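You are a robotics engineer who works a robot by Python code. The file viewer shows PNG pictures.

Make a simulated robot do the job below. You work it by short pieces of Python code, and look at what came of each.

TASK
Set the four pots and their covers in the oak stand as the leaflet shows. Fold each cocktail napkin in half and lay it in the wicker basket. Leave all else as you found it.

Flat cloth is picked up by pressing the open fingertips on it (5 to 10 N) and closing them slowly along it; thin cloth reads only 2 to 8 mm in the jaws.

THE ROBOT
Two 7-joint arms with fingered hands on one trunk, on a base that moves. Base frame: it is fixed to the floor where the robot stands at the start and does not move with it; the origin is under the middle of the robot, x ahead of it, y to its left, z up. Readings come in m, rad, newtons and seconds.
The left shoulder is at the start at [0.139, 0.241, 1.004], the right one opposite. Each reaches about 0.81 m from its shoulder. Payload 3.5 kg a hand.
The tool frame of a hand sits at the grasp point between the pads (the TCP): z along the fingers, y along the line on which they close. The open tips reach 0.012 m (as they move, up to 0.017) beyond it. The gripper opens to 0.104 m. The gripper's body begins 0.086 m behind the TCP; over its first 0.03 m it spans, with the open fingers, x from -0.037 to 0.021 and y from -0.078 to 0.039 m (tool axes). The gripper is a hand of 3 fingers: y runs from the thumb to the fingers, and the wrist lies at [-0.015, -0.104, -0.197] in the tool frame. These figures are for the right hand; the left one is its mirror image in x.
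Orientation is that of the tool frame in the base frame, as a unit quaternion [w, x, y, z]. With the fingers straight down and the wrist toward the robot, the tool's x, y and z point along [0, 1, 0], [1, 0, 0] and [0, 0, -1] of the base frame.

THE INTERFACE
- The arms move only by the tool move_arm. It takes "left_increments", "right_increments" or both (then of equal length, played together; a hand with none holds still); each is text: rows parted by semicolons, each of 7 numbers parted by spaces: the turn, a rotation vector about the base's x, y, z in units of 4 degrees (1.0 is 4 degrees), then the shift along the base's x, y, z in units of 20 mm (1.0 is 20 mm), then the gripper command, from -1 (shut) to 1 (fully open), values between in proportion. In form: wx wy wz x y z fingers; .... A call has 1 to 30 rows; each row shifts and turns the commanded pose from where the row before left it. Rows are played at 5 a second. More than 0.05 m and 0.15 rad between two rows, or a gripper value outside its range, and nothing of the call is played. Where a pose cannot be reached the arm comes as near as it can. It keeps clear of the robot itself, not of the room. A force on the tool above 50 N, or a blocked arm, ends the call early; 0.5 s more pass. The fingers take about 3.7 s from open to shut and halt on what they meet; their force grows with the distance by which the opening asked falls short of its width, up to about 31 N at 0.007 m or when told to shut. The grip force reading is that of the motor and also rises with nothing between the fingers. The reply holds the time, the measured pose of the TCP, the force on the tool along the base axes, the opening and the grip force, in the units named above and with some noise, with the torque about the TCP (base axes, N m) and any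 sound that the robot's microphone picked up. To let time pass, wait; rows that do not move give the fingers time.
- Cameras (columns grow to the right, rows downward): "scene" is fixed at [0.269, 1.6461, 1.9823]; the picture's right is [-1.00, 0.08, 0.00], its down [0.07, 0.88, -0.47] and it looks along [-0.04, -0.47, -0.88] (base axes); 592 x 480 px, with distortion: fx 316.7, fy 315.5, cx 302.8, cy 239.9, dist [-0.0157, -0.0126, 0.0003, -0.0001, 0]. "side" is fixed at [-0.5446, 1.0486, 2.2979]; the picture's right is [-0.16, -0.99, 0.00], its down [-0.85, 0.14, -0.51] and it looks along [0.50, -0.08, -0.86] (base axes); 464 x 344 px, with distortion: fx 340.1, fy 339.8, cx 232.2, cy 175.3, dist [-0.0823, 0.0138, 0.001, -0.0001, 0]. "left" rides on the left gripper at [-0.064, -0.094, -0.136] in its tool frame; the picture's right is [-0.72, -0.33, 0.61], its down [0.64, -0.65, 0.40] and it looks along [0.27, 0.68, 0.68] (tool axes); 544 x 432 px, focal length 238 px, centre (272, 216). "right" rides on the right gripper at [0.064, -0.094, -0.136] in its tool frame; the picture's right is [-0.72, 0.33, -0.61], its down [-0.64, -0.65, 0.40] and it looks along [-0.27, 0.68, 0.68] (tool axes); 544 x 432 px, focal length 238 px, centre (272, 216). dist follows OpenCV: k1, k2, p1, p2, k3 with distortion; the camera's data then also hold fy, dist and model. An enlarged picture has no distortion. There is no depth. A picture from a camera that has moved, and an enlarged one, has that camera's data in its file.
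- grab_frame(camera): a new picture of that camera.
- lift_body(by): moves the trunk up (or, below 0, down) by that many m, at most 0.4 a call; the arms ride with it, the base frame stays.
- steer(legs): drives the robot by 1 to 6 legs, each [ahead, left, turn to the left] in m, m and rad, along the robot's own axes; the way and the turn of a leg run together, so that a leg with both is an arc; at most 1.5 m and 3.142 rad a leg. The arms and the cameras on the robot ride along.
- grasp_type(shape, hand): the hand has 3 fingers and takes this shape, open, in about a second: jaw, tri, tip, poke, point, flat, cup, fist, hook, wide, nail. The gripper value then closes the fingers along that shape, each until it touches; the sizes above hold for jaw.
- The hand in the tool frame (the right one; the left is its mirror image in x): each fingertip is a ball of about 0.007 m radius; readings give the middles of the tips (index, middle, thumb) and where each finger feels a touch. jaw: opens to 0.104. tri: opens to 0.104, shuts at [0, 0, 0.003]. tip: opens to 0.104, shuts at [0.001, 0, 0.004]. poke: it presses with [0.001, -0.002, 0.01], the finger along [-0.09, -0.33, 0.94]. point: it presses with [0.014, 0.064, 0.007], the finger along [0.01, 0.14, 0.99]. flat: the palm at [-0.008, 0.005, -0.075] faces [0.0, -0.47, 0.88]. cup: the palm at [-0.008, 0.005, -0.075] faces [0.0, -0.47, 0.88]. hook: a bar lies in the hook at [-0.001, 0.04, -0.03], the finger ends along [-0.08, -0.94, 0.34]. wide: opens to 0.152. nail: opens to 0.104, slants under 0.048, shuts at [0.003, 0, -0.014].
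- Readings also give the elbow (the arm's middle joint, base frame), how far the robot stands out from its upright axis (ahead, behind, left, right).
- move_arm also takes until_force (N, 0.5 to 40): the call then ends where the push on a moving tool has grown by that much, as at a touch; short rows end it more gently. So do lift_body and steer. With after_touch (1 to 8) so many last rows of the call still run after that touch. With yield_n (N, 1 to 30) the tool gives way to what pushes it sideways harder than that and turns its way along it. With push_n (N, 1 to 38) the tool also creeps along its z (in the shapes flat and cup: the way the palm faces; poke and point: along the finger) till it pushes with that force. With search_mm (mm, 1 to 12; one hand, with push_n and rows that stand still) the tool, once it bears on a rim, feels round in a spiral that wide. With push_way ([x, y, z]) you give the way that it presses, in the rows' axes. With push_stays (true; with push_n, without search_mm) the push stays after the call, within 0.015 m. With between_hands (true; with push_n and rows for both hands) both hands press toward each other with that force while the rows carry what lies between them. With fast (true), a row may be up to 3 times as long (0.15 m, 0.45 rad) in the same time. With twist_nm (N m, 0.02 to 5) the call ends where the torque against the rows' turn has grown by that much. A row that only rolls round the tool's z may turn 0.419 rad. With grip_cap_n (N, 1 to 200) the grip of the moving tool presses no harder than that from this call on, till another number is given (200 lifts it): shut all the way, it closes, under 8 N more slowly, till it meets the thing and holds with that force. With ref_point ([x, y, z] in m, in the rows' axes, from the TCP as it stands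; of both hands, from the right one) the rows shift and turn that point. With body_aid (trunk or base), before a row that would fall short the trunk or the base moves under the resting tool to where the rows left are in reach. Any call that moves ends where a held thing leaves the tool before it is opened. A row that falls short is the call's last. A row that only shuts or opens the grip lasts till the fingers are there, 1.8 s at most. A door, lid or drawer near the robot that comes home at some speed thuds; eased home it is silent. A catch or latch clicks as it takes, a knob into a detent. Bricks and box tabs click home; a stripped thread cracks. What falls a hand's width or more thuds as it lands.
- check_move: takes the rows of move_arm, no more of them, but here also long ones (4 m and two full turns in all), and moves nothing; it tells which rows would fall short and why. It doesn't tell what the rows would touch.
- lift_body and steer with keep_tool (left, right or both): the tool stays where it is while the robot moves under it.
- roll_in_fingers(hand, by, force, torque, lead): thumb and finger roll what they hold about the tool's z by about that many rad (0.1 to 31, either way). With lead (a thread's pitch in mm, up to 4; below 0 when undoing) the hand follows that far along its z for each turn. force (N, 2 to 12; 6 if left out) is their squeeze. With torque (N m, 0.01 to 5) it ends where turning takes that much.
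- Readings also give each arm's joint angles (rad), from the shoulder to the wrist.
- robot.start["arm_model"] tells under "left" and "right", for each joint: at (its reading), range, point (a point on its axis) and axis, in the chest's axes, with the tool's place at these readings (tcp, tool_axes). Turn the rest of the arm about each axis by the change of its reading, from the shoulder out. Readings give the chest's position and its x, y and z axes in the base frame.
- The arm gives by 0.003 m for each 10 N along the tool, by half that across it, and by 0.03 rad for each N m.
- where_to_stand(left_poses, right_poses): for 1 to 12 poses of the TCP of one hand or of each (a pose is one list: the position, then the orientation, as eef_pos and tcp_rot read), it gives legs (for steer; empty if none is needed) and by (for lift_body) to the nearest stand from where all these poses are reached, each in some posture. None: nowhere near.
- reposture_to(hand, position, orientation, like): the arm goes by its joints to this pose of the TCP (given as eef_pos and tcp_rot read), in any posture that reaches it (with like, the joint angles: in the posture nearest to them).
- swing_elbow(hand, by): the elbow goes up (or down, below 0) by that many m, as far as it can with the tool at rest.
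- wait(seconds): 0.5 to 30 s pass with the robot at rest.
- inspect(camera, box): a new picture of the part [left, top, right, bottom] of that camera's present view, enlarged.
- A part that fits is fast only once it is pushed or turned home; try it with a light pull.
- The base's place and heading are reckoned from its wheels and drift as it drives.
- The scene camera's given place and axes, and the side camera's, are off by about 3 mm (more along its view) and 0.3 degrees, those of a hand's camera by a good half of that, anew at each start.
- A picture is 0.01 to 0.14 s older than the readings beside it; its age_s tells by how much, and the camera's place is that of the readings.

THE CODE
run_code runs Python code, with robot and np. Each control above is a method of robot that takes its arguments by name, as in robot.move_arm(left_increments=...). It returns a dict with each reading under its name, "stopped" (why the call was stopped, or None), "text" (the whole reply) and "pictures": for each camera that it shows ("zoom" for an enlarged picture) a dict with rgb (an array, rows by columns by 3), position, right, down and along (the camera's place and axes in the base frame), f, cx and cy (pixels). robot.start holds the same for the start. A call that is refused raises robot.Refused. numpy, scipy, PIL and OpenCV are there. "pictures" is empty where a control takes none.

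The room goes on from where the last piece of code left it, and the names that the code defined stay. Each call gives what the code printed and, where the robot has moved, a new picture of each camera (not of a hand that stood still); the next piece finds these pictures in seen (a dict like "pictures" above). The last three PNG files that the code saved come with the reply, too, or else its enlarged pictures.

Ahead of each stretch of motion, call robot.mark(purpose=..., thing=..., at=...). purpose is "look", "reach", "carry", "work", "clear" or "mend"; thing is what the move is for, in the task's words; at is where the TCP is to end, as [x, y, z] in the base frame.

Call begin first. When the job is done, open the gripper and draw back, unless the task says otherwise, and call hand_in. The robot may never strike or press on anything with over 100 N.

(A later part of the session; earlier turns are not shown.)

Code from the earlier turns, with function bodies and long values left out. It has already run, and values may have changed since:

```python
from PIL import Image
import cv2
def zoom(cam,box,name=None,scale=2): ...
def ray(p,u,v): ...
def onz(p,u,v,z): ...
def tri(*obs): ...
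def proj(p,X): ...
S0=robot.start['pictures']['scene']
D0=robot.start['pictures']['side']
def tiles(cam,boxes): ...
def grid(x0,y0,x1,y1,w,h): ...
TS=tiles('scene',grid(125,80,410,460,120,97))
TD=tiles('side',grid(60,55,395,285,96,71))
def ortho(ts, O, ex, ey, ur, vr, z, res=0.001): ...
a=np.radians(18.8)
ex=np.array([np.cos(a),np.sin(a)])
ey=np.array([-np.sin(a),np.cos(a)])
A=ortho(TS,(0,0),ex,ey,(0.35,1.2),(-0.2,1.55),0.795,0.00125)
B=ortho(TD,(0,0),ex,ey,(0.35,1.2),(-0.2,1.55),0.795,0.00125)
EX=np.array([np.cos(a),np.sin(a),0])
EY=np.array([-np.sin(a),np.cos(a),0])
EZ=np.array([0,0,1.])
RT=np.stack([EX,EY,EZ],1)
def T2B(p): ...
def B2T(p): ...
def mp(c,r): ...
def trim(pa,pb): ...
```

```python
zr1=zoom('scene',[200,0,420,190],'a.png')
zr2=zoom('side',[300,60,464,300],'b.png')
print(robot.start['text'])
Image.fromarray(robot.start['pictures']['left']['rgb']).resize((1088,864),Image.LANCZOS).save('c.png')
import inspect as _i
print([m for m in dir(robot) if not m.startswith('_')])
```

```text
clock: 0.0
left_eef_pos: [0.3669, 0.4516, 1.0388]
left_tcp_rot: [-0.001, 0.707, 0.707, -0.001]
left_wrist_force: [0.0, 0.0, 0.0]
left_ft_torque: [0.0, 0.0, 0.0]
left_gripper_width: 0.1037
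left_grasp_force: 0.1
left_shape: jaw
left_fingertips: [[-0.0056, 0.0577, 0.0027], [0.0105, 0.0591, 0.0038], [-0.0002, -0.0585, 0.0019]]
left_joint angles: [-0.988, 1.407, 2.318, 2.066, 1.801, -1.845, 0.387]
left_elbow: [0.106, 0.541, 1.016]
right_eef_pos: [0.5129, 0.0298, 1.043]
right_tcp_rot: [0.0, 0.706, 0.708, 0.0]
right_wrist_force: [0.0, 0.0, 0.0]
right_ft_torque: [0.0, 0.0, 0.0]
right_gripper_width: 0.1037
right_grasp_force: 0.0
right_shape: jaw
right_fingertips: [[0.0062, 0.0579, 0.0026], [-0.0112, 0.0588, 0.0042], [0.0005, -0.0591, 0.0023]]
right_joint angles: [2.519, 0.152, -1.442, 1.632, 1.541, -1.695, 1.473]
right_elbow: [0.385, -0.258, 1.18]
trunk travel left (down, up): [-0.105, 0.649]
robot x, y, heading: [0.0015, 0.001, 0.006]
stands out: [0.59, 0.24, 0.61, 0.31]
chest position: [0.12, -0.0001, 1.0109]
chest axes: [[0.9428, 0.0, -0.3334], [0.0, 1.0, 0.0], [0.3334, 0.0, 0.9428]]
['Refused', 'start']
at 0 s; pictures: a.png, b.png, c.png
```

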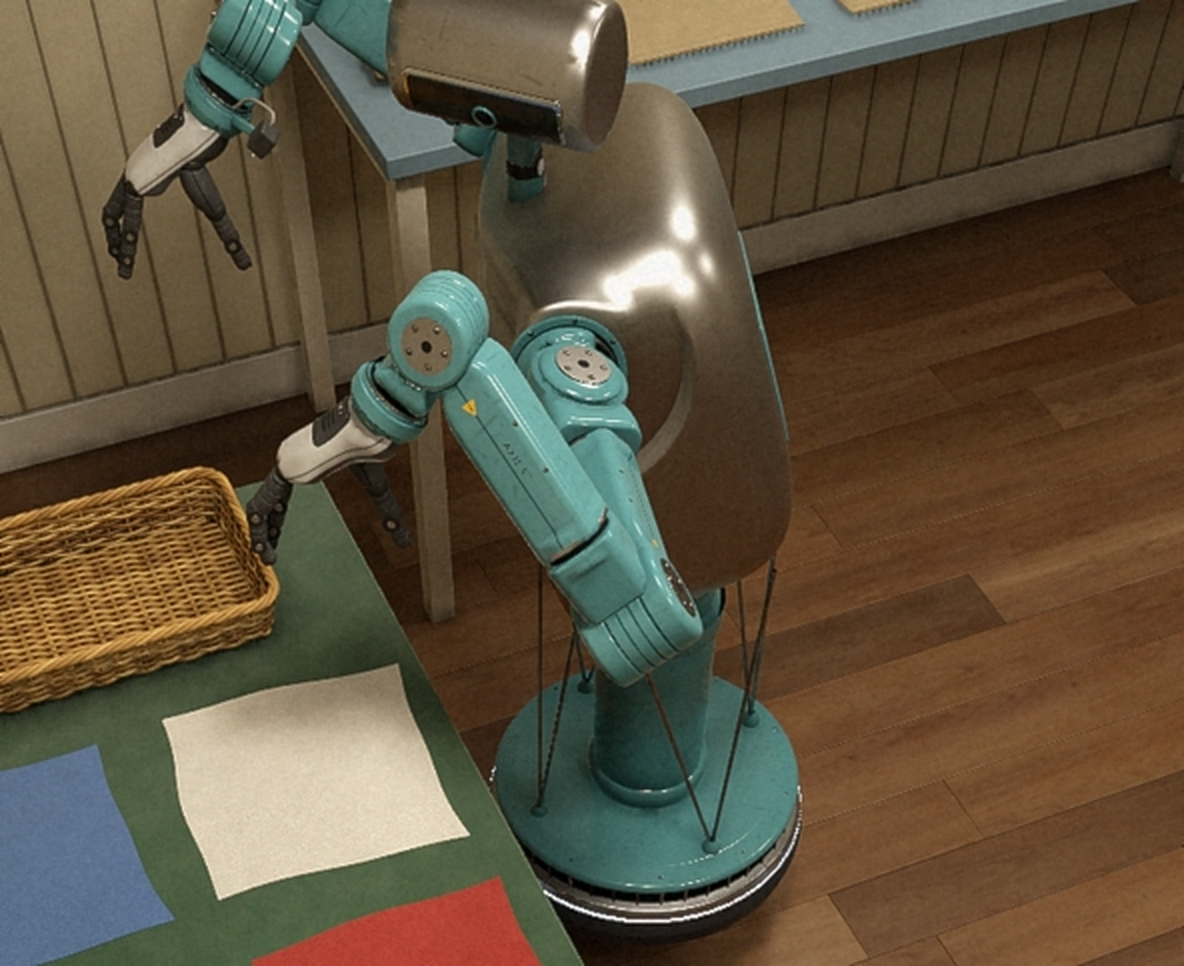

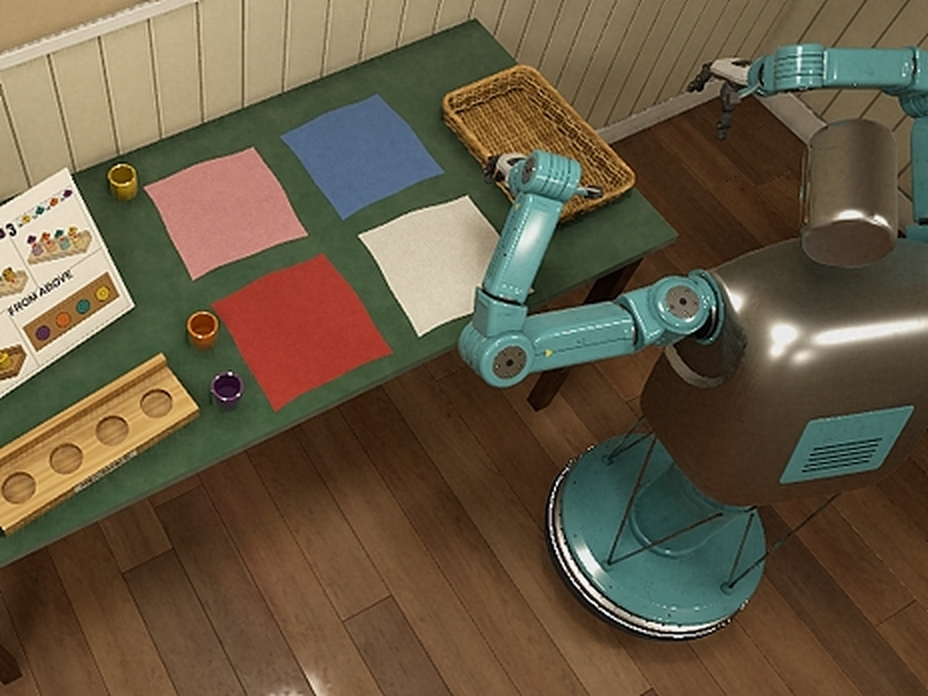

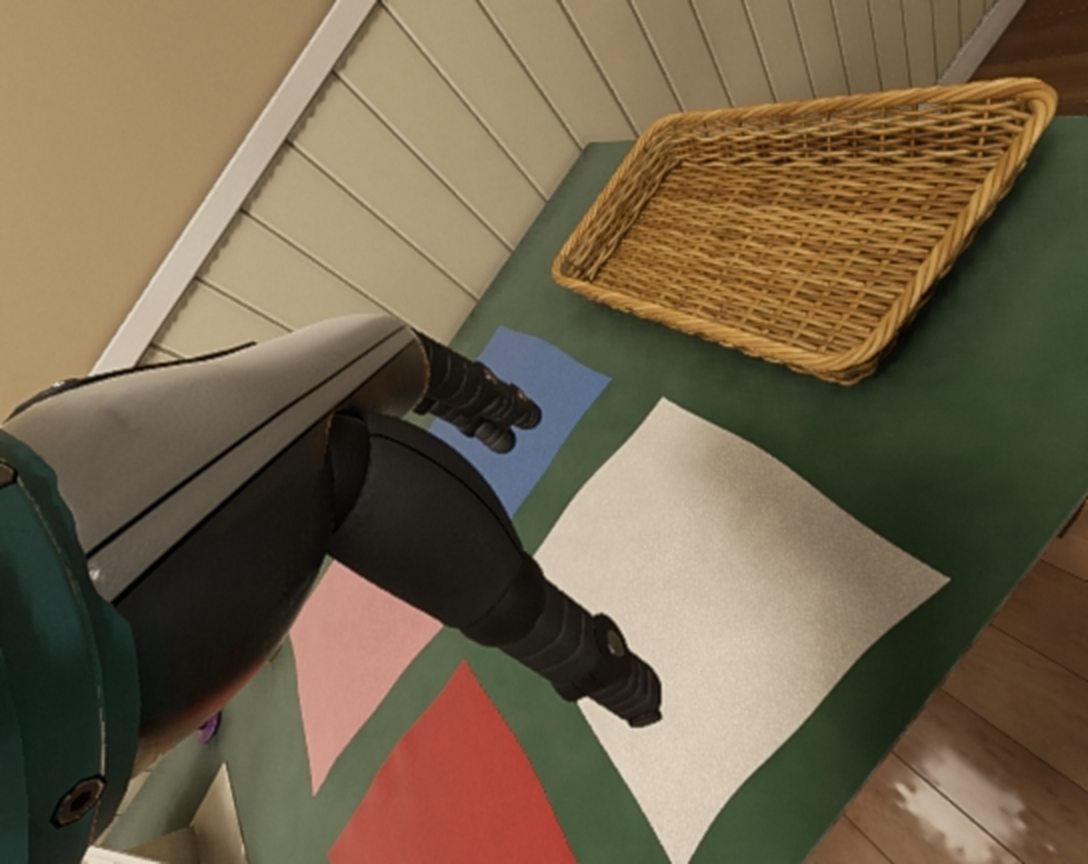

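```python
def ony(p,u,v,y):
    o,d=ray(p,u,v); return o+d*(y-o[1])/d[1]
for n,(c,r),y in [('front top',(483,190),-0.12),('front',(480,220),-0.1),('front',(487,280),-0.1),('low front',(530,560),0.1),('back low',(790,520),0.12),('bottom',(700,590),0.15),('top',(650,83),-0.1),('head front',(390,70),0.0)]:
    print(n,ony(zr1,c/2,r/2,y))
print('cable foot',onz(zr1,540/2,810/2,0.15),onz(zr1,712/2,845/2,0.15))
print('base',onz(zr1,492/2,790/2,0.1),onz(zr1,802/2,800/2,0.1))
print('blue leg',B2T(onz(zr1,440/2,620/2,0.0)), 'blue corner',B2T(onz(zr1,390/2,165/2,0.8)))
for n,(c,r) in [('blue leg2',(430,34)),('corner wall',(152,102)),('wall r',(497,15)),('skirt',(330,50)),('skirt left',(258,470)),('leg beige',(465,66)),('green',(544,101)),('thing',(560,460))]:
    print(n,B2T(onz(S0,c,r,0.0)))
for n,(c,r) in [('legFL',(151,298)),('legFR',(339,201)),('skirt',(0,267)),('skirt',(90,228)),('chair',(62,335))]:
    print(n,B2T(onz(D0,c,r,0.0)))
from scipy.spatial.transform import Rotation as Rot
def q2R(q): return Rot.from_quat([q[1],q[2],q[3],q[0]]).as_matrix()
def R2q(R):
    q=Rot.from_matrix(R).as_quat(); return [float(q[3]),float(q[0]),float(q[1]),float(q[2])]
R0=np.array([[0,1,0],[1,0,0],[0,0,-1.]]).T
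def Rdown(yaw_deg,tilt=0,roll=0):
    # yaw in table frame (0: tool y along +u); tilt>0: fingers point forward
    return RT@Rot.from_euler('z',yaw_deg,degrees=True).as_matrix()@Rot.from_euler('y',-tilt,degrees=True).as_matrix()@Rot.from_euler('x',roll,degrees=True).as_matrix()@R0
def pose(pt,yaw,tilt=0): return [float(x) for x in T2B(pt)]+R2q(Rdown(yaw,tilt))
r=robot.where_to_stand(right_poses=[pose([1.015,0.806,0.825],20),pose([0.534,0.959,0.85],45),pose([1.024,0.975,0.82],60),pose([0.499,1.228,0.89],60)])
print(r['text'])
```

```text
front top [ 0.2131 -0.12    1.0125]
front [ 0.2183 -0.1     0.9926]
front [ 0.2132 -0.1     0.9272]
low front [0.1816 0.1    0.7145]
back low [-0.1179  0.12    0.7672]
bottom [-0.0155  0.15    0.7009]
top [ 0.0401 -0.1     1.12  ]
head front [0.2999 0.     1.1895]
cable foot [ 0.1655 -0.0283  0.15  ] [-0.0897  0.061   0.15  ]
base [ 0.236  -0.1215  0.1   ] [-0.2532 -0.0634  0.1   ]
blue leg [ 0.0864 -0.6913  0.    ] blue corner [ 0.1191 -0.6469  0.8   ]
blue leg2 [-1.9538 -1.3384  0.    ]
corner wall [ 1.0909 -1.403   0.    ]
wall r [-2.9619 -1.397   0.    ]
skirt [-0.7905 -1.4845  0.    ]
skirt left [1.1126 1.6501 0.    ]
leg beige [-1.9532 -0.7095  0.    ]
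green [-2.3357  0.0189  0.    ]
thing [-0.3652  2.2627  0.    ]
legFL [0.4423 1.4416 0.    ]
legFR [ 0.4409 -0.0731  0.    ]
skirt [1.1204 2.3277 0.    ]
skirt [1.1086 1.661  0.    ]
chair [0.4849 2.0359 0.    ]
legs: [[0.075, 0.675, 0.0], [0.0, 0.0, 1.571]]
by: 0.1
at 0 s; pictures: scene, side
```

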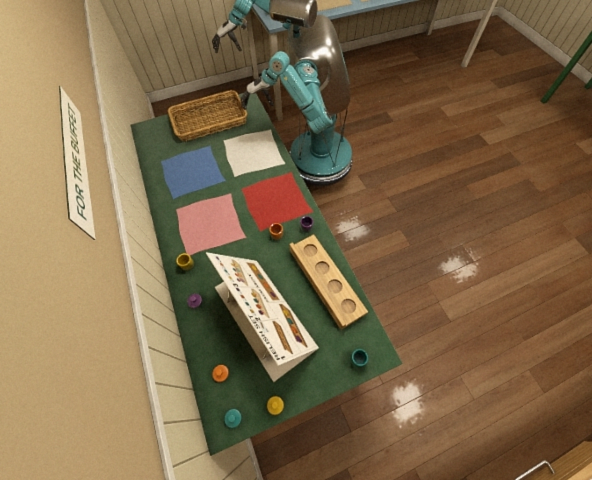

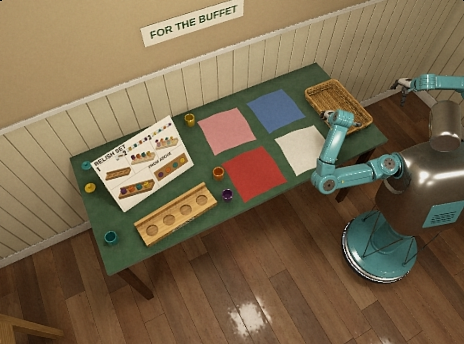

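```python
from scipy.optimize import least_squares
AM=robot.start['arm_model']
def rotm(ax,t):
    ax=ax/np.linalg.norm(ax);K=np.array([[0,-ax[2],ax[1]],[ax[2],0,-ax[0]],[-ax[1],ax[0],0]])
    return np.eye(3)+np.sin(t)*K+(1-np.cos(t))*K@K
MD={h:dict(at=np.array(AM[h]['at']),rng=np.array(AM[h]['range']),pt=np.array(AM[h]['point']),ax=np.array(AM[h]['axis']),tcp=np.array(AM[h]['tcp']),R=np.array(AM[h]['tool_axes']).T) for h in AM}
def fk(h,q):
    m=MD[h];R=np.eye(3);t=np.zeros(3);pts=[];axs=[]
    for i in range(7):
        pts.append(R@m['pt'][i]+t);axs.append(R@m['ax'][i])
        Ri=rotm(m['ax'][i],q[i]-m['at'][i]);ti=m['pt'][i]-Ri@m['pt'][i]
        t=R@ti+t;R=R@Ri
    return R@m['tcp']+t,R@m['R'],np.array(pts),np.array(axs)
def ik(h,p,R,q0,it=60,marg=0.03):
    q=np.array(q0,float);lo,hi=MD[h]['rng'][:,0]+marg,MD[h]['rng'][:,1]-marg
    for k in range(it):
        pp,RR,pts,axs=fk(h,q)
        e=np.r_[p-pp,0.3*Rot.from_matrix(R@RR.T).as_rotvec()]
        if np.linalg.norm(e)<3e-4: break
        J=np.r_[np.cross(axs,pp-pts).T,0.3*axs.T]
        act=np.ones(7,bool)
        for _ in range(3):
            Ja=J*act;dq=Ja.T@np.linalg.solve(Ja@Ja.T+1e-4*np.eye(6),e)
            bad=((q<=lo)&(dq<0))|((q>=hi)&(dq>0))
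            if not bad.any():break
            act&=~bad
        dq*=min(1,0.3/max(1e-9,np.abs(dq).max()))
        q=np.clip(q+dq,lo,hi)
    return q,np.linalg.norm(e)
CH0=np.array(robot.start['chest axes']).T
def chest(st,dz=0):
    # st: (u,v,heading deg) in table frame -> chest pose in base frame
    Rz=RT@Rot.from_euler('z',st[2],degrees=True).as_matrix()
    return T2B([st[0],st[1],0])+Rz@np.array([0.1185,0,1.0109+dz]),Rz@rotm(np.array([0,1.,0]),np.arcsin(0.3334))
print(CH0)
rng=np.random.default_rng(0)
def sols(h,st,pt,R,n=25,dz=0):
    c,Rc=chest(st,dz);p=Rc.T@(T2B(pt)-c);Rr=Rc.T@R;out=[]
    for k in range(n):
        q0=MD[h]['at'] if k==0 else rng.uniform(MD[h]['rng'][:,0],MD[h]['rng'][:,1])
        q,e=ik(h,p,Rr,q0)
        if e<1e-3:
            pts=fk(h,q)[2];out.append((q,B2T(c+Rc@pts[3]),B2T(c+Rc@pts[5])))
    return out
for h in ('left','right'):
    p,R,pts,axs=fk(h,MD[h]['at']); print(h,np.linalg.norm(pts[3]-pts[1]),np.linalg.norm(pts[5]-pts[3]),R.T@(pts[5]-p),R.T@(pts[6]-p),R.T@axs[6])
    print('max', max(np.linalg.norm(fk(h,np.r_[0,0,0,e,0,0,0])[2][5]-fk(h,np.r_[0,0,0,e,0,0,0])[2][1]) for e in np.linspace(0.035,1,30)))
for q,el,wr in sols('right',(0.19,0.9,0),[1.015,0.806,0.825],Rdown(10)): print(q.round(2),el,wr)
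```

```text
[[ 0.9428  0.      0.3334]
 [ 0.      1.      0.    ]
 [-0.3334  0.      0.9428]]
left 0.302982705777079 0.27987436467100735 [ 0.0151 -0.1044 -0.1974] [ 0.0151 -0.0713 -0.1533] [ 0.     -0.6018 -0.7986]
max 0.5828607370667647
right 0.3029630175450463 0.2798427236860019 [-0.0151 -0.1045 -0.1973] [-0.0151 -0.0714 -0.1533] [0.     0.6018 0.7986]
max 0.5828096061088349
at 0 s; pictures: none, as the robot has not moved
```

```python
ST=dict(robot.start)
def fmt(rows): return '; '.join(' '.join('%.4f'%x for x in r) for r in rows)
def row(p0,R0_,p1,R1,g):
    w=Rot.from_matrix(R1@R0_.T).as_rotvec()/np.radians(4); d=(np.array(p1)-np.array(p0))/0.02
    return list(w)+list(d)+[g]
pr=np.array(ST['right_eef_pos']);Rr=q2R(ST['right_tcp_rot'])
for x,z in [(0.80,0.825),(0.84,0.825),(0.88,0.825),(0.92,0.825),(0.98,0.825),(0.7,1.25),(0.75,1.25),(0.8,1.25),(0.7,1.45),(0.75,1.45),(0.8,1.45)]:
    r=robot.check_move(right_increments=fmt([row(pr,Rr,[x,-0.24,z],Rr,1)]))
    print(x,z,r['text'].replace('\n',' | '))
```

```text
0.8 0.825 every row is in reach | right fingertips at the last pose, as now bent (base frame): [[0.858, -0.234, 0.822], [0.859, -0.251, 0.821], [0.741, -0.24, 0.823]]
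0.84 0.825 right hand would fall short: row 1 (row 1: the arm is stretched; short by 0.021 m and 0.0 rad; the last pose is in reach with the trunk moved by -0.05 m; with body_aid the robot looks for a place from which the rows are in reach) | right fingertips at the last pose, as now bent (base frame): [[0.898, -0.234, 0.822], [0.899, -0.251, 0.821], [0.781, -0.24, 0.823]]
0.88 0.825 right hand would fall short: row 1 (row 1: the arm is stretched; short by 0.078 m and 0.0 rad; no clear posture reaches the last pose from here; it does with the base 0.1 m ahead and 0.0 to the left; with body_aid the robot looks for a place from which the rows are in reach) | right fingertips at the last pose, as now bent (base frame): [[0.938, -0.234, 0.822], [0.939, -0.251, 0.821], [0.821, -0.24, 0.823]]
0.92 0.825 right hand would fall short: row 1 (row 1: the arm is stretched; short by 0.131 m and 0.0 rad; no clear posture reaches the last pose from here; it does with the base 0.2 m ahead and 0.0 to the left; with body_aid the robot looks for a place from which the rows are in reach) | right fingertips at the last pose, as now bent (base frame): [[0.978, -0.234, 0.822], [0.979, -0.251, 0.821], [0.861, -0.24, 0.823]]
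0.98 0.825 right hand would fall short: row 1 (row 1: the arm is stretched; short by 0.207 m and 0.0 rad; no clear posture reaches the last pose from here; it does with the base 0.2 m ahead and 0.0 to the left; with body_aid the robot looks for a place from which the rows are in reach) | right fingertips at the last pose, as now bent (base frame): [[1.038, -0.234, 0.822], [1.039, -0.251, 0.821], [0.921, -0.24, 0.823]]
0.7 1.25 right hand would fall short: row 1 (row 1: the arm is stretched; short by 0.076 m and 0.0 rad; the last pose is in reach with the trunk moved by 0.2 m; with body_aid the robot looks for a place from which the rows are in reach) | right fingertips at the last pose, as now bent (base frame): [[0.758, -0.234, 1.247], [0.759, -0.251, 1.246], [0.641, -0.24, 1.248]]
0.75 1.25 right hand would fall short: row 1 (row 1: the arm is stretched; short by 0.123 m and 0.0 rad; no clear posture reaches the last pose from here; it does with the base 0.1 m ahead and 0.0 to the left and the trunk moved by 0.3; with body_aid the robot looks for a place from which the rows are in reach) | right fingertips at the last pose, as now bent (base frame): [[0.808, -0.234, 1.247], [0.809, -0.251, 1.246], [0.691, -0.24, 1.248]]
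0.8 1.25 right hand would fall short: row 1 (row 1: the arm is stretched; short by 0.17 m and 0.0 rad; no clear posture reaches the last pose from here; it does with the base 0.2 m ahead and 0.0 to the left and the trunk moved by 0.15; with body_aid the robot looks for a place from which the rows are in reach) | right fingertips at the last pose, as now bent (base frame): [[0.858, -0.234, 1.247], [0.859, -0.251, 1.246], [0.741, -0.24, 1.248]]
0.7 1.45 right hand would fall short: row 1 (row 1: the arm is stretched; short by 0.261 m and 0.0 rad; the last pose is in reach with the trunk moved by 0.55 m; with body_aid the robot looks for a place from which the rows are in reach) | right fingertips at the last pose, as now bent (base frame): [[0.758, -0.234, 1.447], [0.759, -0.251, 1.446], [0.641, -0.24, 1.448]]
0.75 1.45 right hand would fall short: row 1 (row 1: the arm is stretched; short by 0.292 m and 0.0 rad; no clear posture reaches the last pose from here; it does with the base 0.2 m ahead and 0.0 to the left and the trunk moved by 0.3; with body_aid the robot looks for a place from which the rows are in reach) | right fingertips at the last pose, as now bent (base frame): [[0.808, -0.234, 1.447], [0.809, -0.251, 1.446], [0.691, -0.24, 1.448]]
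0.8 1.45 right hand would fall short: row 1 (row 1: the arm is stretched; short by 0.325 m and 0.0 rad; no clear posture reaches the last pose from here; it does with the base 0.3 m ahead and 0.0 to the left and the trunk moved by 0.3; with body_aid the robot looks for a place from which the rows are in reach) | right fingertips at the last pose, as now bent (base frame): [[0.858, -0.234, 1.447], [0.859, -0.251, 1.446], [0.741, -0.24, 1.448]]
at 0 s; pictures: scene, side
```

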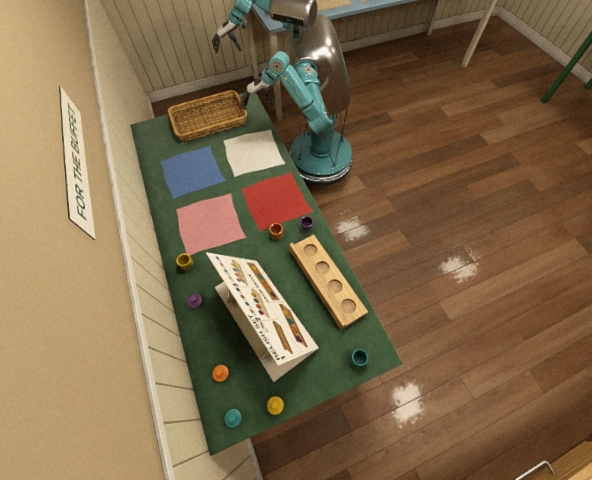

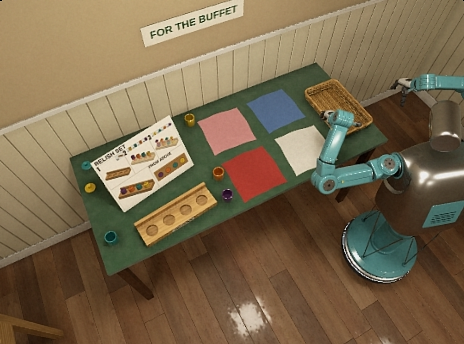

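```python
from scipy.ndimage import map_coordinates, gaussian_filter
def zoomat(cam,X,half,base=None):
    # enlarged picture round base-frame point X; half = half size in m
    p=base if base is not None else {'scene':S0,'side':D0}[cam]
    c=proj(p,X)[0]; d=(np.array(X)-p['position'])@p['along']; h=half*p['f']/d
    H,W=p['rgb'].shape[:2]; hw=h*W/H
    b=[int(max(0,c[0]-hw)),int(max(0,c[1]-h)),int(min(W,c[0]+hw+1)),int(min(H,c[1]+h+1))]
    return robot.inspect(camera=cam,box=b)['pictures']['zoom']
def circ(c,r,n=90):
    t=np.linspace(0,2*np.pi,n,endpoint=False)
    return np.array(c)+r*np.stack([np.cos(t),np.sin(t),0*t],1)
def draw(p,curves,scale=1,dots=True):
    im=cv2.resize(np.ascontiguousarray(p['rgb']),None,fx=scale,fy=scale,interpolation=cv2.INTER_CUBIC)
    for C,col in curves:
        q=(proj(p,C)+0.5)*scale-0.5
        for x,y in q:
            if abs(x)<1e4 and abs(y)<1e4: cv2.circle(im,(int(round(x*16)),int(round(y*16))),16,col,-1,cv2.LINE_AA,4)
    return im
def sheet(ims,name,cols=2):
    h=max(i.shape[0] for i in ims);w=max(i.shape[1] for i in ims);rows=(len(ims)+cols-1)//cols
    o=np.zeros((h*rows,w*cols,3),np.uint8)
    for k,i in enumerate(ims): o[(k//cols)*h:(k//cols)*h+i.shape[0],(k%cols)*w:(k%cols)*w+i.shape[1]]=i
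    Image.fromarray(o).save(name)
def edges(p,c,r,w,n=90,sig=1.0,mask=None):
    # strongest colour edge along radial lines in the plane of the circle
    img=np.stack([gaussian_filter(p['rgb'][...,k].astype(float),sig) for k in range(3)],-1)
    rs=np.linspace(r-w,r+w,41);out=[]
    for t in np.linspace(0,2*np.pi,n,endpoint=False):
        if mask is not None and not mask(t): continue
        P=np.array(c)+rs[:,None]*np.array([np.cos(t),np.sin(t),0]);q=proj(p,P)
        H,W=img.shape[:2]
        if q[:,0].min()<2 or q[:,1].min()<2 or q[:,0].max()>W-3 or q[:,1].max()>H-3: continue
        v=np.stack([map_coordinates(img[...,k],[q[:,1],q[:,0]],order=1) for k in range(3)],1)
        g=np.linalg.norm(np.gradient(v,axis=0),axis=1);i=int(np.argmax(g[1:-1]))+1
        out.append(q[i])
    return np.array(out)
def backz(p,Q,z):
    return np.array([onz(p,u,v,z) for u,v in Q])
def fitc(p,c,r,ws=(0.003,0.0015),fixr=False,mask=None,sig=1.0):
    c=np.array(c,float)
    for w in ws:
        Q=edges(p,c,r,w,mask=mask,sig=sig);P=backz(p,Q,c[2])[:,:2]
        if fixr: s=least_squares(lambda x:np.linalg.norm(P-x,axis=1)-r,c[:2],loss='cauchy',f_scale=0.0003);c[:2]=s.x
        else: s=least_squares(lambda x:np.linalg.norm(P-x[:2],axis=1)-x[2],np.r_[c[:2],r],loss='cauchy',f_scale=0.0003);c[:2]=s.x[:2];r=s.x[2]
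    return c,r,float(np.mean(np.abs(s.fun)<0.0005))
POT={'teal':[0.5483,1.407,0.848],'purple':[0.497,0.8391,0.8455],'orange':[0.6287,0.8209,0.8452],'yellow':[1.0154,0.8064,0.8424]}
HOLE={1:[0.4989,1.2282,0.828],2:[0.5106,1.1381,0.8273],3:[0.5221,1.0488,0.8274],4:[0.5337,0.959,0.8271]}
ims=[]
for n,c,r0 in [(n,c,0.027) for n,c in POT.items()]+[(n,c,0.028) for n,c in HOLE.items()]:
    for cam in ('scene','side'):
        z=zoomat(cam,T2B(c),0.06)
        cc,rr,q=fitc(z,T2B(c),r0,ws=(0.002,0.0012),sig=1.5)
        print(n,cam,B2T(cc),round(rr,4),round(q,2))
        if n in('teal','orange',2,4): ims.append(draw(z,[(circ(cc,rr,40),(255,0,255))]))
sheet(ims[:4],'a.png');sheet(ims[4:],'b.png')
```

```text
teal scene [0.5474 1.4093 0.848 ] 0.0271 1.0
teal side [0.5504 1.4069 0.848 ] 0.027 0.79
purple scene [0.497  0.8399 0.8455] 0.0271 0.94
purple side [0.4983 0.8375 0.8455] 0.0271 0.89
orange scene [0.6285 0.8226 0.8452] 0.0271 0.96
orange side [0.6301 0.8194 0.8452] 0.0271 1.0
yellow scene [1.0158 0.8069 0.8424] 0.0252 0.61
yellow side [1.0173 0.8055 0.8424] 0.0255 0.57
1 scene [0.498  1.2296 0.828 ] 0.0285 0.99
1 side [0.4994 1.2271 0.828 ] 0.0285 1.0
2 scene [0.5097 1.14   0.8273] 0.0285 1.0
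2 side [0.5111 1.1377 0.8273] 0.0285 0.99
3 scene [0.5218 1.0507 0.8274] 0.0285 1.0
3 side [0.5226 1.0478 0.8274] 0.0285 1.0
4 scene [0.5337 0.9611 0.8271] 0.0285 1.0
4 side [0.5345 0.9583 0.8271] 0.0284 1.0
at 0 s; pictures: a.png, b.png
```

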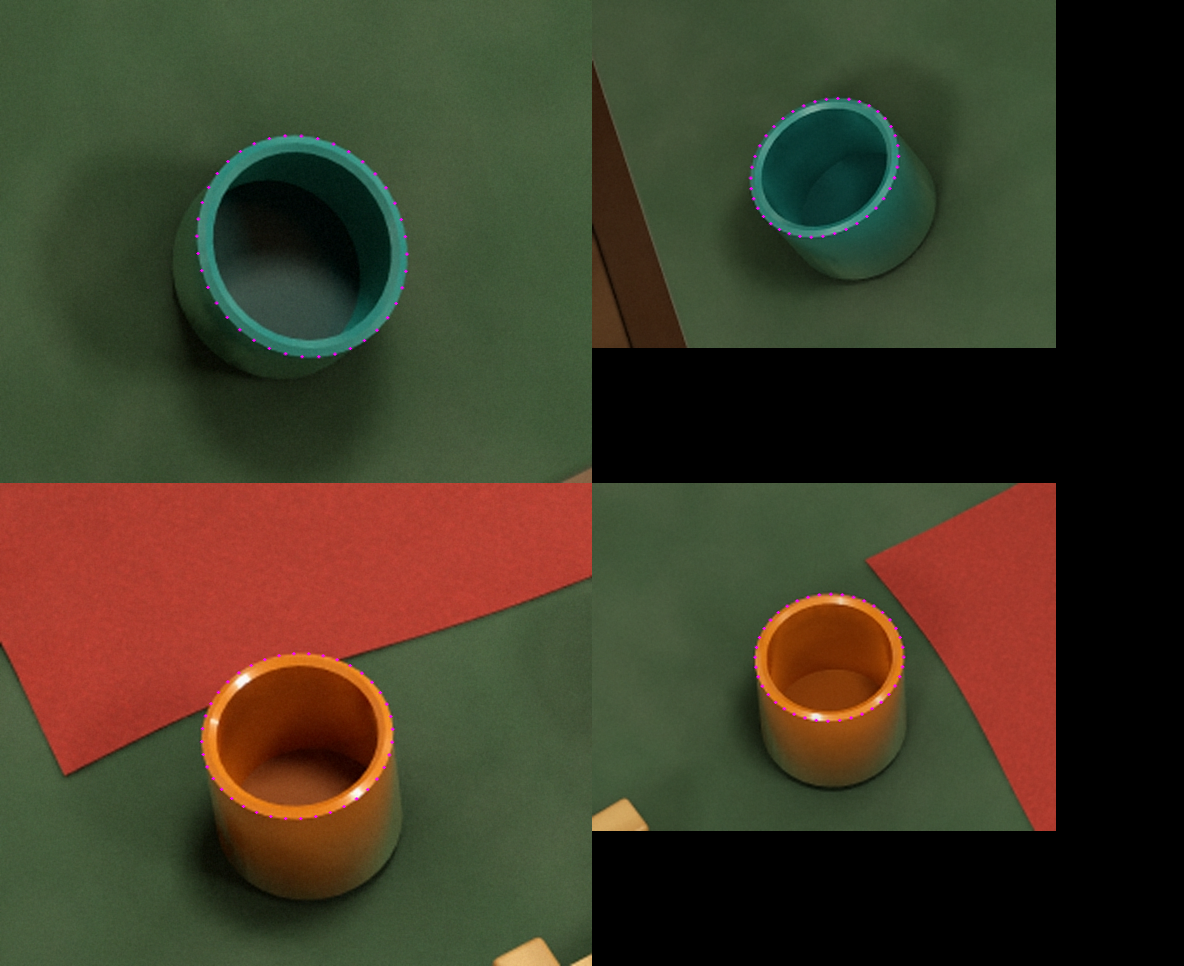

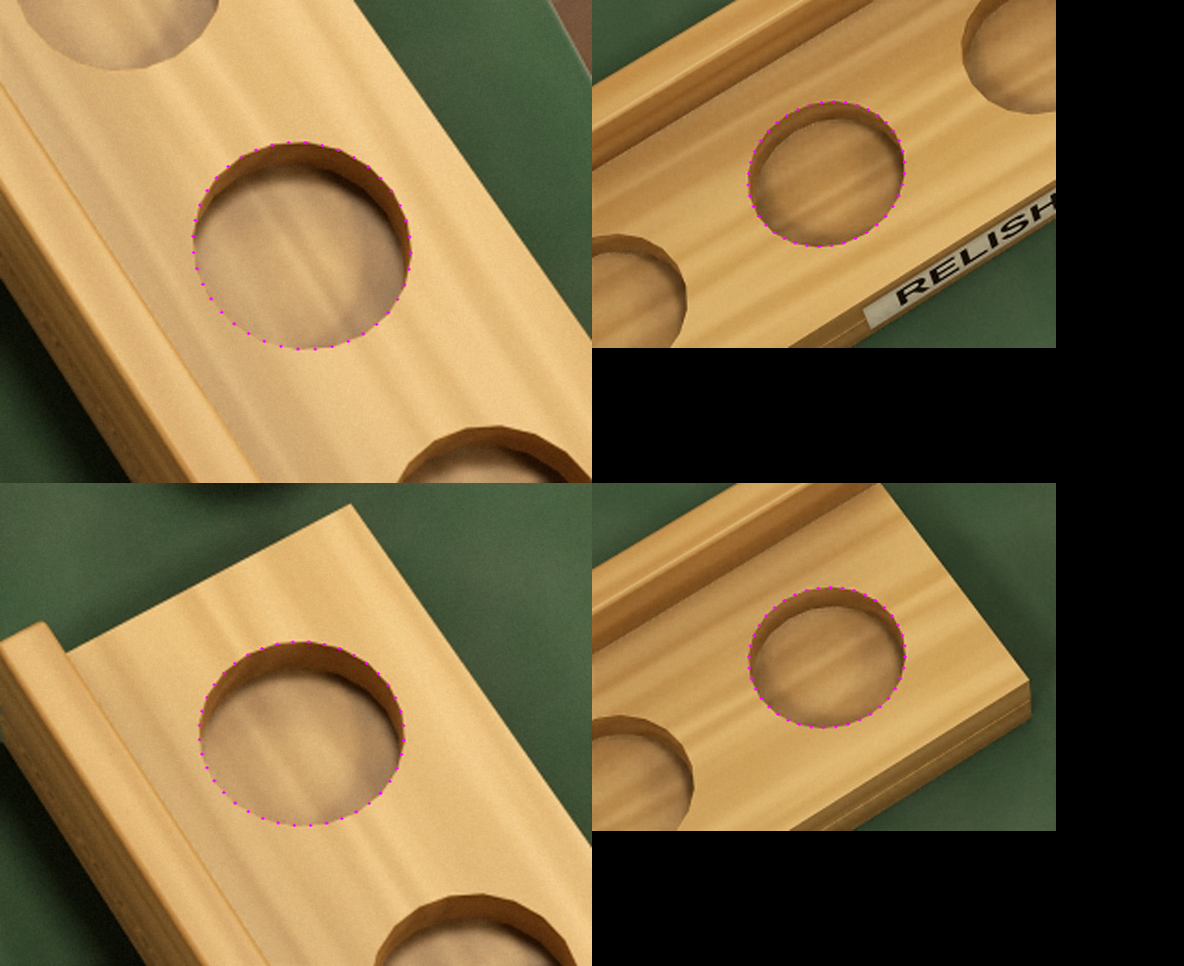

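```python
from scipy.spatial.transform import Slerp
from scipy.ndimage import gaussian_filter1d
G={'left':1.0,'right':1.0}
def upd(r):
    for k,v in r.items():
        if k not in('pictures',): ST[k]=v
    return r
def cur(h): return np.array(ST[h+'_eef_pos'],float),q2R(ST[h+'_tcp_rot'])
def gw(w): return float(np.clip(w/0.052-1,-1,1))
def stance():
    C=np.array(ST['chest axes']).T;f=np.cross(C[:,1],EZ);f/=np.linalg.norm(f)
    x,y,_=ST['robot x, y, heading'];ft=B2T(f)
    return np.r_[B2T([x,y,0])[:2],np.degrees(np.arctan2(ft[1],ft[0]))]
def leg(frm,to):
    th=np.radians(to[2]-frm[2]);h=np.radians(frm[2]);d=np.array(to[:2])-np.array(frm[:2])
    d=np.array([[np.cos(h),np.sin(h)],[-np.sin(h),np.cos(h)]])@d
    V=np.eye(2) if abs(th)<1e-6 else np.array([[np.sin(th),-(1-np.cos(th))],[1-np.cos(th),np.sin(th)]])/th
    return [float(x) for x in np.linalg.solve(V,d)]+[float(th)]
def dense(p0,R0_,wps,blend=0.02):
    P=[np.array(p0)];Rs=[R0_]
    for p,R in wps: P.append(np.array(p,float));Rs.append(R)
    L=[max(np.linalg.norm(P[i+1]-P[i]),0.3*np.linalg.norm(Rot.from_matrix(Rs[i+1]@Rs[i].T).as_rotvec()),1e-4) for i in range(len(P)-1)]
    s=np.r_[0,np.cumsum(L)];n=max(20,int(s[-1]/0.001));ss=np.linspace(0,s[-1],n)
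    PP=np.stack([np.interp(ss,s,np.array(P)[:,k]) for k in range(3)],1)
    Q=Slerp(s,Rot.from_matrix(np.array(Rs)))(np.clip(ss,0,s[-1])).as_quat()
    for i in range(1,n):
        if Q[i]@Q[i-1]<0:Q[i]=-Q[i]
    X=np.c_[PP,Q]
    if len(wps)>1 and blend>0:
        sg=blend/(s[-1]/n);m=min(n-1,int(4*sg)+1)
        Xp=np.r_[2*X[0]-X[m:0:-1],X,2*X[-1]-X[-2:-m-2:-1]]
        X=gaussian_filter1d(Xp,sg,axis=0,mode='nearest')[m:m+n];X[0,:3]=P[0];X[-1,:3]=P[-1]
    return ss,X
def prof(n):
    v=np.minimum(np.minimum((np.arange(n)+0.8)/2.5,(n-np.arange(n)-0.3)/3.0),1);return np.cumsum(v)/v.sum()
def nrows(L,step):
    for n in range(1,200):
        if np.diff(np.r_[0,prof(n)]).max()*L<=step: return n
def rows_for(h,wps,g=None,step=0.04,n=None,blend=0.02,start=None,gfrom=0.0):
    p0,R0_=start if start else cur(h)
    ss,X=dense(p0,R0_,wps,blend)
    if n is None:n=nrows(ss[-1],step)
    out=[];pp,RR=p0,R0_
    for f in prof(n):
        x=np.array([np.interp(f*ss[-1],ss,X[:,k]) for k in range(7)]);R=Rot.from_quat(x[3:]).as_matrix()
        out.append(row(pp,RR,x[:3],R,G[h] if (g is None or f<gfrom) else g));pp,RR=x[:3],R
    return out
def show(r,hs=('left','right')):
    print('t=%.1f'%r['clock'],'stopped:',r['stopped'])
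    for h in hs:
        p,R=cur(h);Rt=RT.T@R
        print(' ',h,'T',B2T(p),'yaw %.1f'%np.degrees(np.arctan2(Rt[1,1],Rt[0,1])),'z',Rt[:,2].round(3),'F',ST[h+'_wrist_force'],'w',ST[h+'_gripper_width'],'g',ST[h+'_grasp_force'],'elb',B2T(ST[h+'_elbow']).round(2),'q',np.round(ST[h+'_joint angles'],2))
    std=('clock','left_','right_','trunk travel','robot x','stands out','chest ')
    for l in r['text'].split('\n'):
        if not l.startswith(std) or 'touch' in l: print('  >',l)
LAST={}
def mv(L=None,R=None,**kw):
    a={}
    if L is not None:a['left_increments']=fmt(L);G['left']=L[-1][6]
    if R is not None:a['right_increments']=fmt(R);G['right']=R[-1][6]
    r=upd(robot.move_arm(**a,**kw));LAST.update(r['pictures'])
    show(r,[h for h,x in(('left',L),('right',R)) if x is not None]);return r
def go(h,wps,g=None,step=0.04,blend=0.02,n=None,gfrom=0.0,check=True,**kw):
    rows=rows_for(h,wps,g,step,n,blend,gfrom=gfrom)
    if check:
        t=robot.check_move(**{h+'_increments':fmt(rows)})['text']
        if not t.startswith('every row'): print('NOT RUN:',t);return None
    return mv(**{h[0].upper():rows},**kw)
def chk(h,wps,st=None):
    # wps: (table pos, R base) ; st: a stand to emulate
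    p0,R0_=cur(h);rows=[];s0=stance()
    for pt,R in wps:
        p=T2B(pt)
        if st is not None:
            D=rotm(EZ,np.radians(s0[2]-st[2]));p=T2B([s0[0],s0[1],0])+D@(p-T2B([st[0],st[1],0]));R=D@R
        rows.append(row(p0,R0_,p,R,G[h]));p0,R0_=p,R
    return robot.check_move(**{h+'_increments':fmt(rows)})['text'].split('|')[0].split('\n')[0]
print(stance())
SA=(0.05,1.0,0)
print(chk('right',[([0.497,0.839,0.92],Rdown(45)),([0.497,0.839,0.83],Rdown(45)),([0.497,0.839,0.91],Rdown(45)),([0.499,1.228,0.91],Rdown(67)),([0.499,1.228,0.85],Rdown(67)),([0.499,1.228,0.91],Rdown(67)),
 ([0.629,0.821,0.92],Rdown(45)),([0.629,0.821,0.83],Rdown(45)),([0.629,0.821,0.92],Rdown(45)),([0.511,1.138,0.91],Rdown(67)),([0.511,1.138,0.85],Rdown(67))],SA))
print(chk('left',[([0.548,1.407,0.92],Rdown(-20)),([0.548,1.407,0.83],Rdown(-20)),([0.548,1.407,0.95],Rdown(-20))],SA))
print(leg(stance(),SA))
```

```text
[  0.0017   0.0005 -18.8   ]
every row is in reach
every row is in reach
[-0.11616093538525553, 0.998469987911937, 0.32812189937493397]
at 0 s; pictures: scene, side
```

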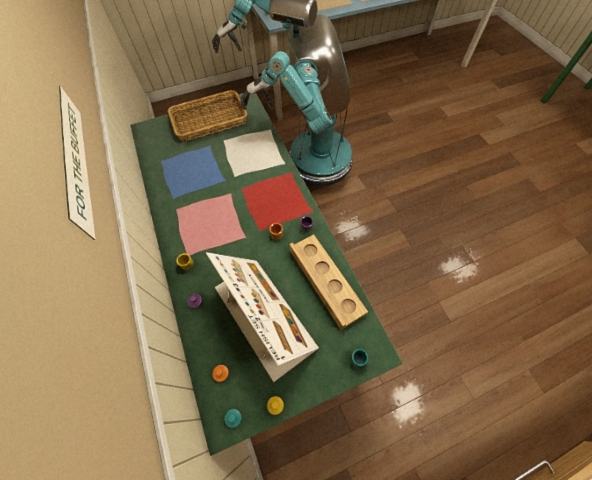

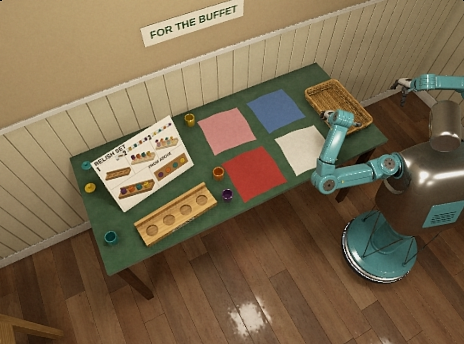

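```python
def drive(to,via=(),**kw):
    s=stance();legs=[]
    for t in list(via)+[to]: legs.append(leg(s,t));s=t
    r=upd(robot.steer(legs=legs,**kw));LAST.update(r['pictures']);show(r);print('stance',stance(),ST['robot x, y, heading'],ST['chest position'],ST['stands out']);return r
def mark(purpose,thing,pt): robot.mark(purpose=purpose,thing=thing,at=[float(x) for x in T2B(pt)])
mark('reach','purple pot',[0.497,0.839,0.832])
r=drive(SA)
```

```text
t=5.3 stopped: None
  left T [0.4296 1.4803 1.039 ] yaw -1.1 z [-0.003  0.    -1.   ] F [0.2, 0.2, 0.3] w 0.1037 g 0.1 elb [0.17 1.58 1.02] q [-0.99  1.41  2.32  2.07  1.8  -1.84  0.39]
  right T [0.5682 1.0559 1.0431] yaw -0.8 z [ 0.  0. -1.] F [-0.7, 0.4, -0.7] w 0.1037 g 0.1 elb [0.43 0.77 1.18] q [ 2.52  0.15 -1.44  1.63  1.54 -1.7   1.47]
stance [ 0.0552  1.0362 -1.0173] [-0.2817, 0.9987, 0.311] [-0.1675, 1.0345, 1.0109] [0.59, 0.24, 0.6, 0.31]
at 5 s; pictures: scene, right, left, side
```

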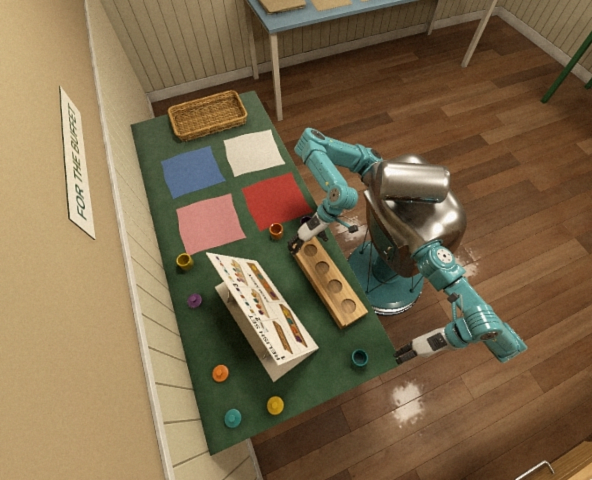

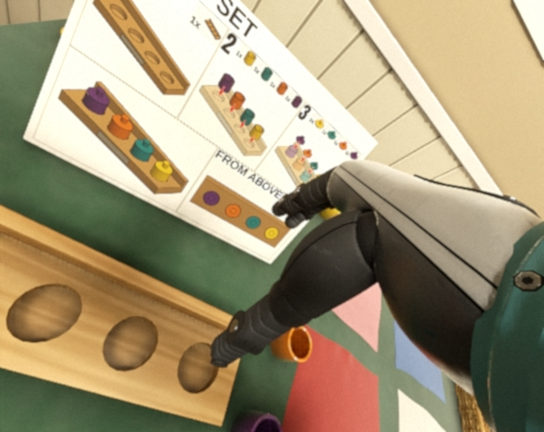

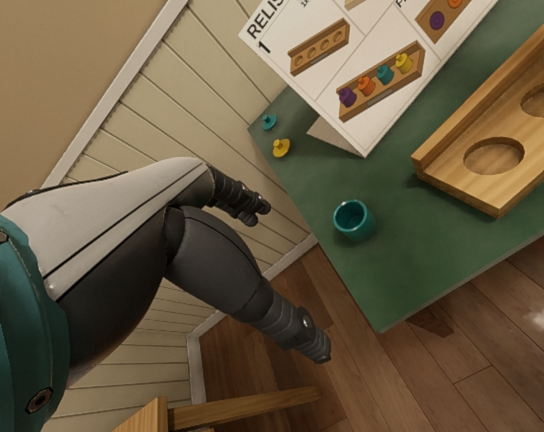

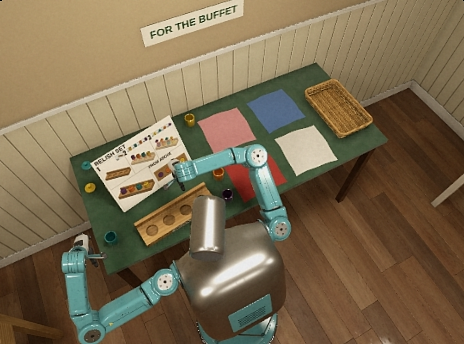

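```python
Rp=LAST['right'];Lp=LAST['left']
print({k:v for k,v in LAST['scene'].items() if k=='position'})
cv=[(circ(T2B(c),0.0285,40),(255,0,255)) for c in HOLE.values()]+[(circ(T2B(c),0.027,40),(0,255,255)) for c in POT.values()]
sheet([draw(Rp,cv,1.3),draw(Lp,cv,1.3)],'a.png')
Image.fromarray(zoom('scene',[300,150,480,330])['rgb']).resize((1184,966),Image.LANCZOS).save('b.png')
```

```text
Traceback (most recent call last):
  File "code13", line 2, in <module>
    Rp=LAST['right'];Lp=LAST['left']
       ~~~~^^^^^^^^^
KeyError: 'right'
at 5 s; pictures: none, as the robot has not moved
```

```python
Rp=seen['right'];Lp=seen['left']
cv=[(circ(T2B(c),0.0285,40),(255,0,255)) for c in HOLE.values()]+[(circ(T2B(c),0.027,40),(0,255,255)) for c in POT.values()]
sheet([draw(Rp,cv,1.3),draw(Lp,cv,1.3)],'a.png')
zb1=zoom('scene',[300,150,480,330],'b.png')
```

```text
at 5 s; pictures: a.png, b.png
```

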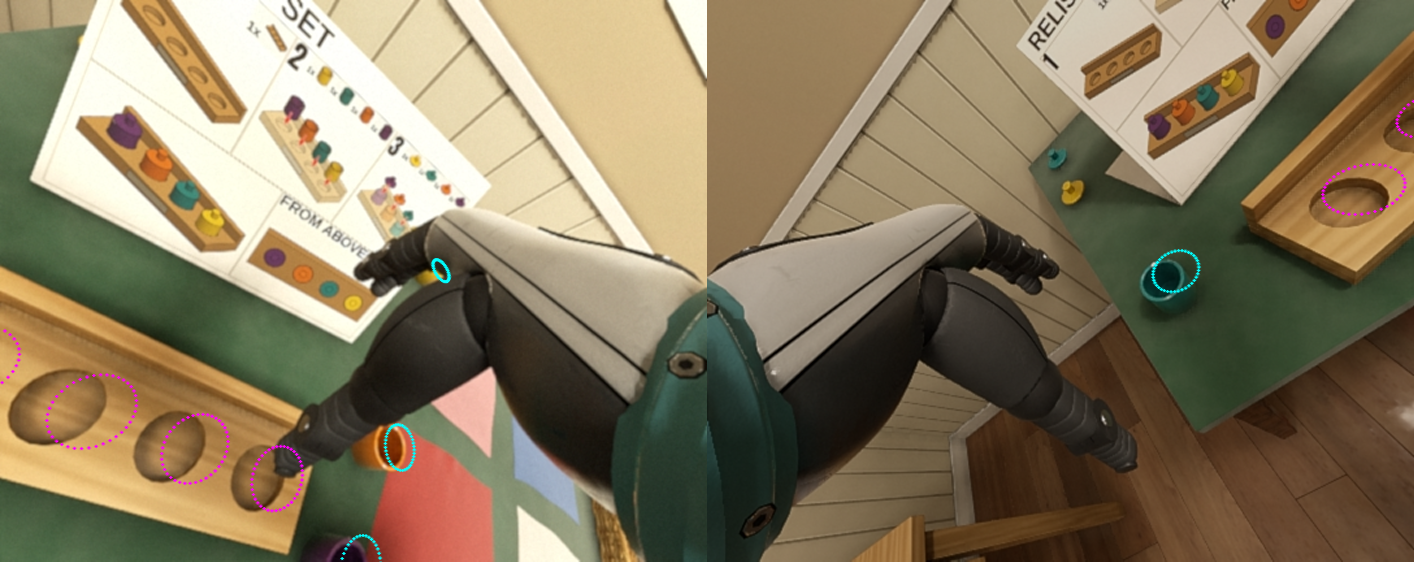

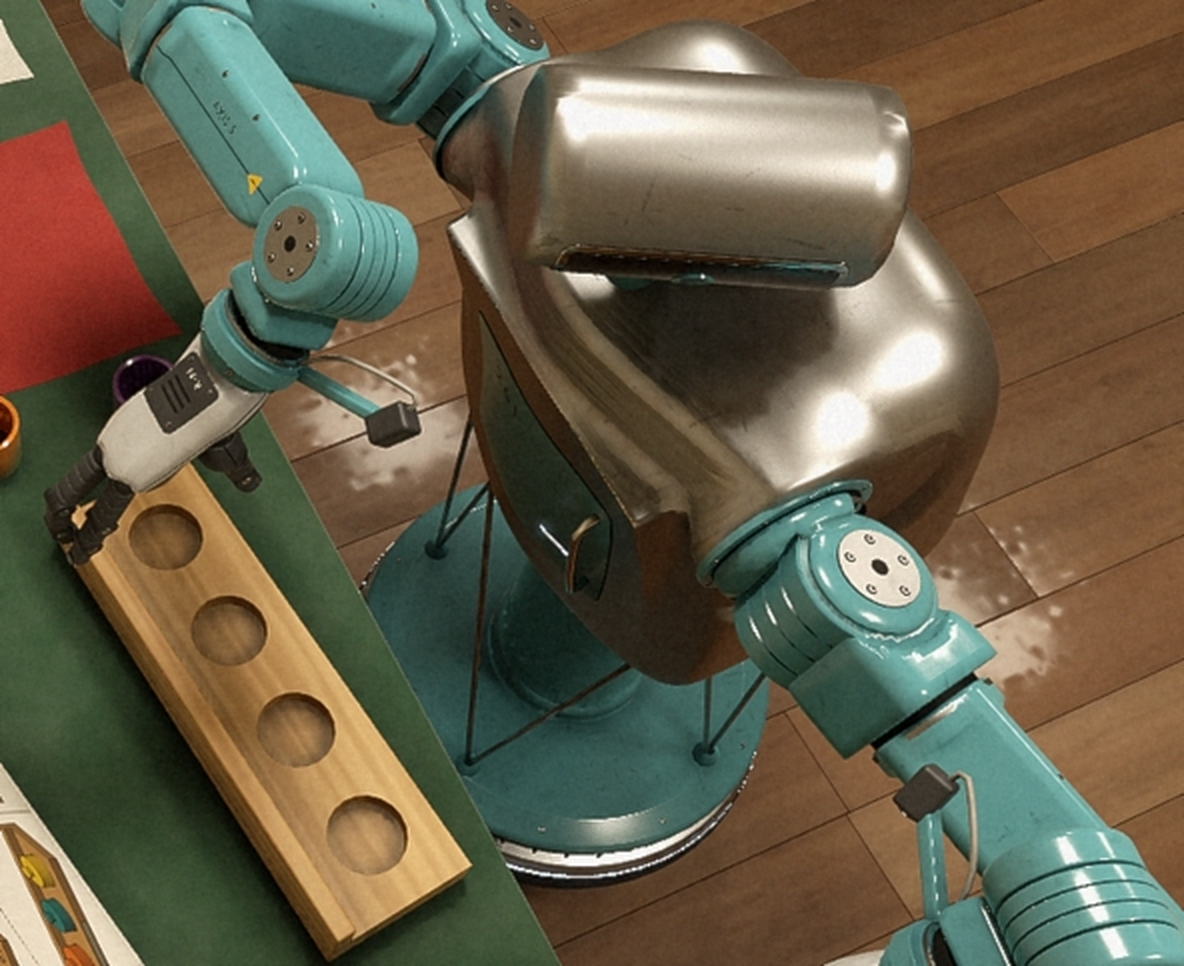

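```python
def fit3(p,c,r,ws=(0.004,0.002,0.001),mask=None,sig=1.5):
    # circle of known radius; x,y,z free
    c=np.array(c,float)
    for w in ws:
        Q=edges(p,c,r,w,mask=mask,sig=sig);D=np.array([ray(p,u,v)[1] for u,v in Q]);o=np.array(p['position'])
        def res(x):
            P=o+D*((x[2]-o[2])/D[:,2])[:,None];return np.linalg.norm(P[:,:2]-x[:2],axis=1)-r
        s=least_squares(res,c,loss='cauchy',f_scale=0.0003);c=s.x
    return c,float(np.mean(np.abs(s.fun)<0.0004))
ims=[]
for cam,n,c,r0 in [('right',2,HOLE[2],0.0285),('right',3,HOLE[3],0.0285),('right',4,HOLE[4],0.0285),('right','orange',POT['orange'],0.027),('left',1,HOLE[1],0.0285),('left','teal',POT['teal'],0.027)]:
    c0=np.array(c)+[0,0.017,0]
    z=zoomat(cam,T2B(c0),0.06,seen[cam])
    cc,rr,q=fitc(z,T2B(c0),r0,ws=(0.006,0.003,0.002) if isinstance(n,int) else (0.003,0.002,0.001),fixr=True,sig=1.5)
    c3,q3=fit3(z,cc,r0,ws=(0.002,0.001))
    print(cam,n,B2T(cc)-c,round(q,2),'|',B2T(c3),B2T(c3)-c,round(q3,2))
    ims.append(draw(z,[(circ(c3,r0,40),(255,0,255))]))
sheet(ims,'a.png',3)
```

```text
right 2 [0.0017 0.018  0.    ] 0.28 | [0.5113 1.1558 0.8349] [0.0007 0.0177 0.0076] 0.38
right 3 [0.0005 0.0145 0.    ] 0.37 | [0.5223 1.0611 0.8254] [ 0.0002  0.0123 -0.002 ] 0.37
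right 4 [-0.008   0.0188  0.    ] 0.82 | [0.5255 0.9786 0.8292] [-0.0082  0.0196  0.0021] 0.9
right orange [-0.0036  0.0171  0.    ] 0.51 | [0.6316 0.8228 0.8276] [ 0.0029  0.0019 -0.0176] 0.5
left 1 [-0.0024  0.0169  0.    ] 0.99 | [0.4955 1.2462 0.8301] [-0.0034  0.018   0.0021] 1.0
left teal [0.0011 0.0187 0.    ] 0.78 | [0.5474 1.4257 0.8515] [-0.0009  0.0187  0.0035] 0.79
at 5 s; pictures: a.png
```

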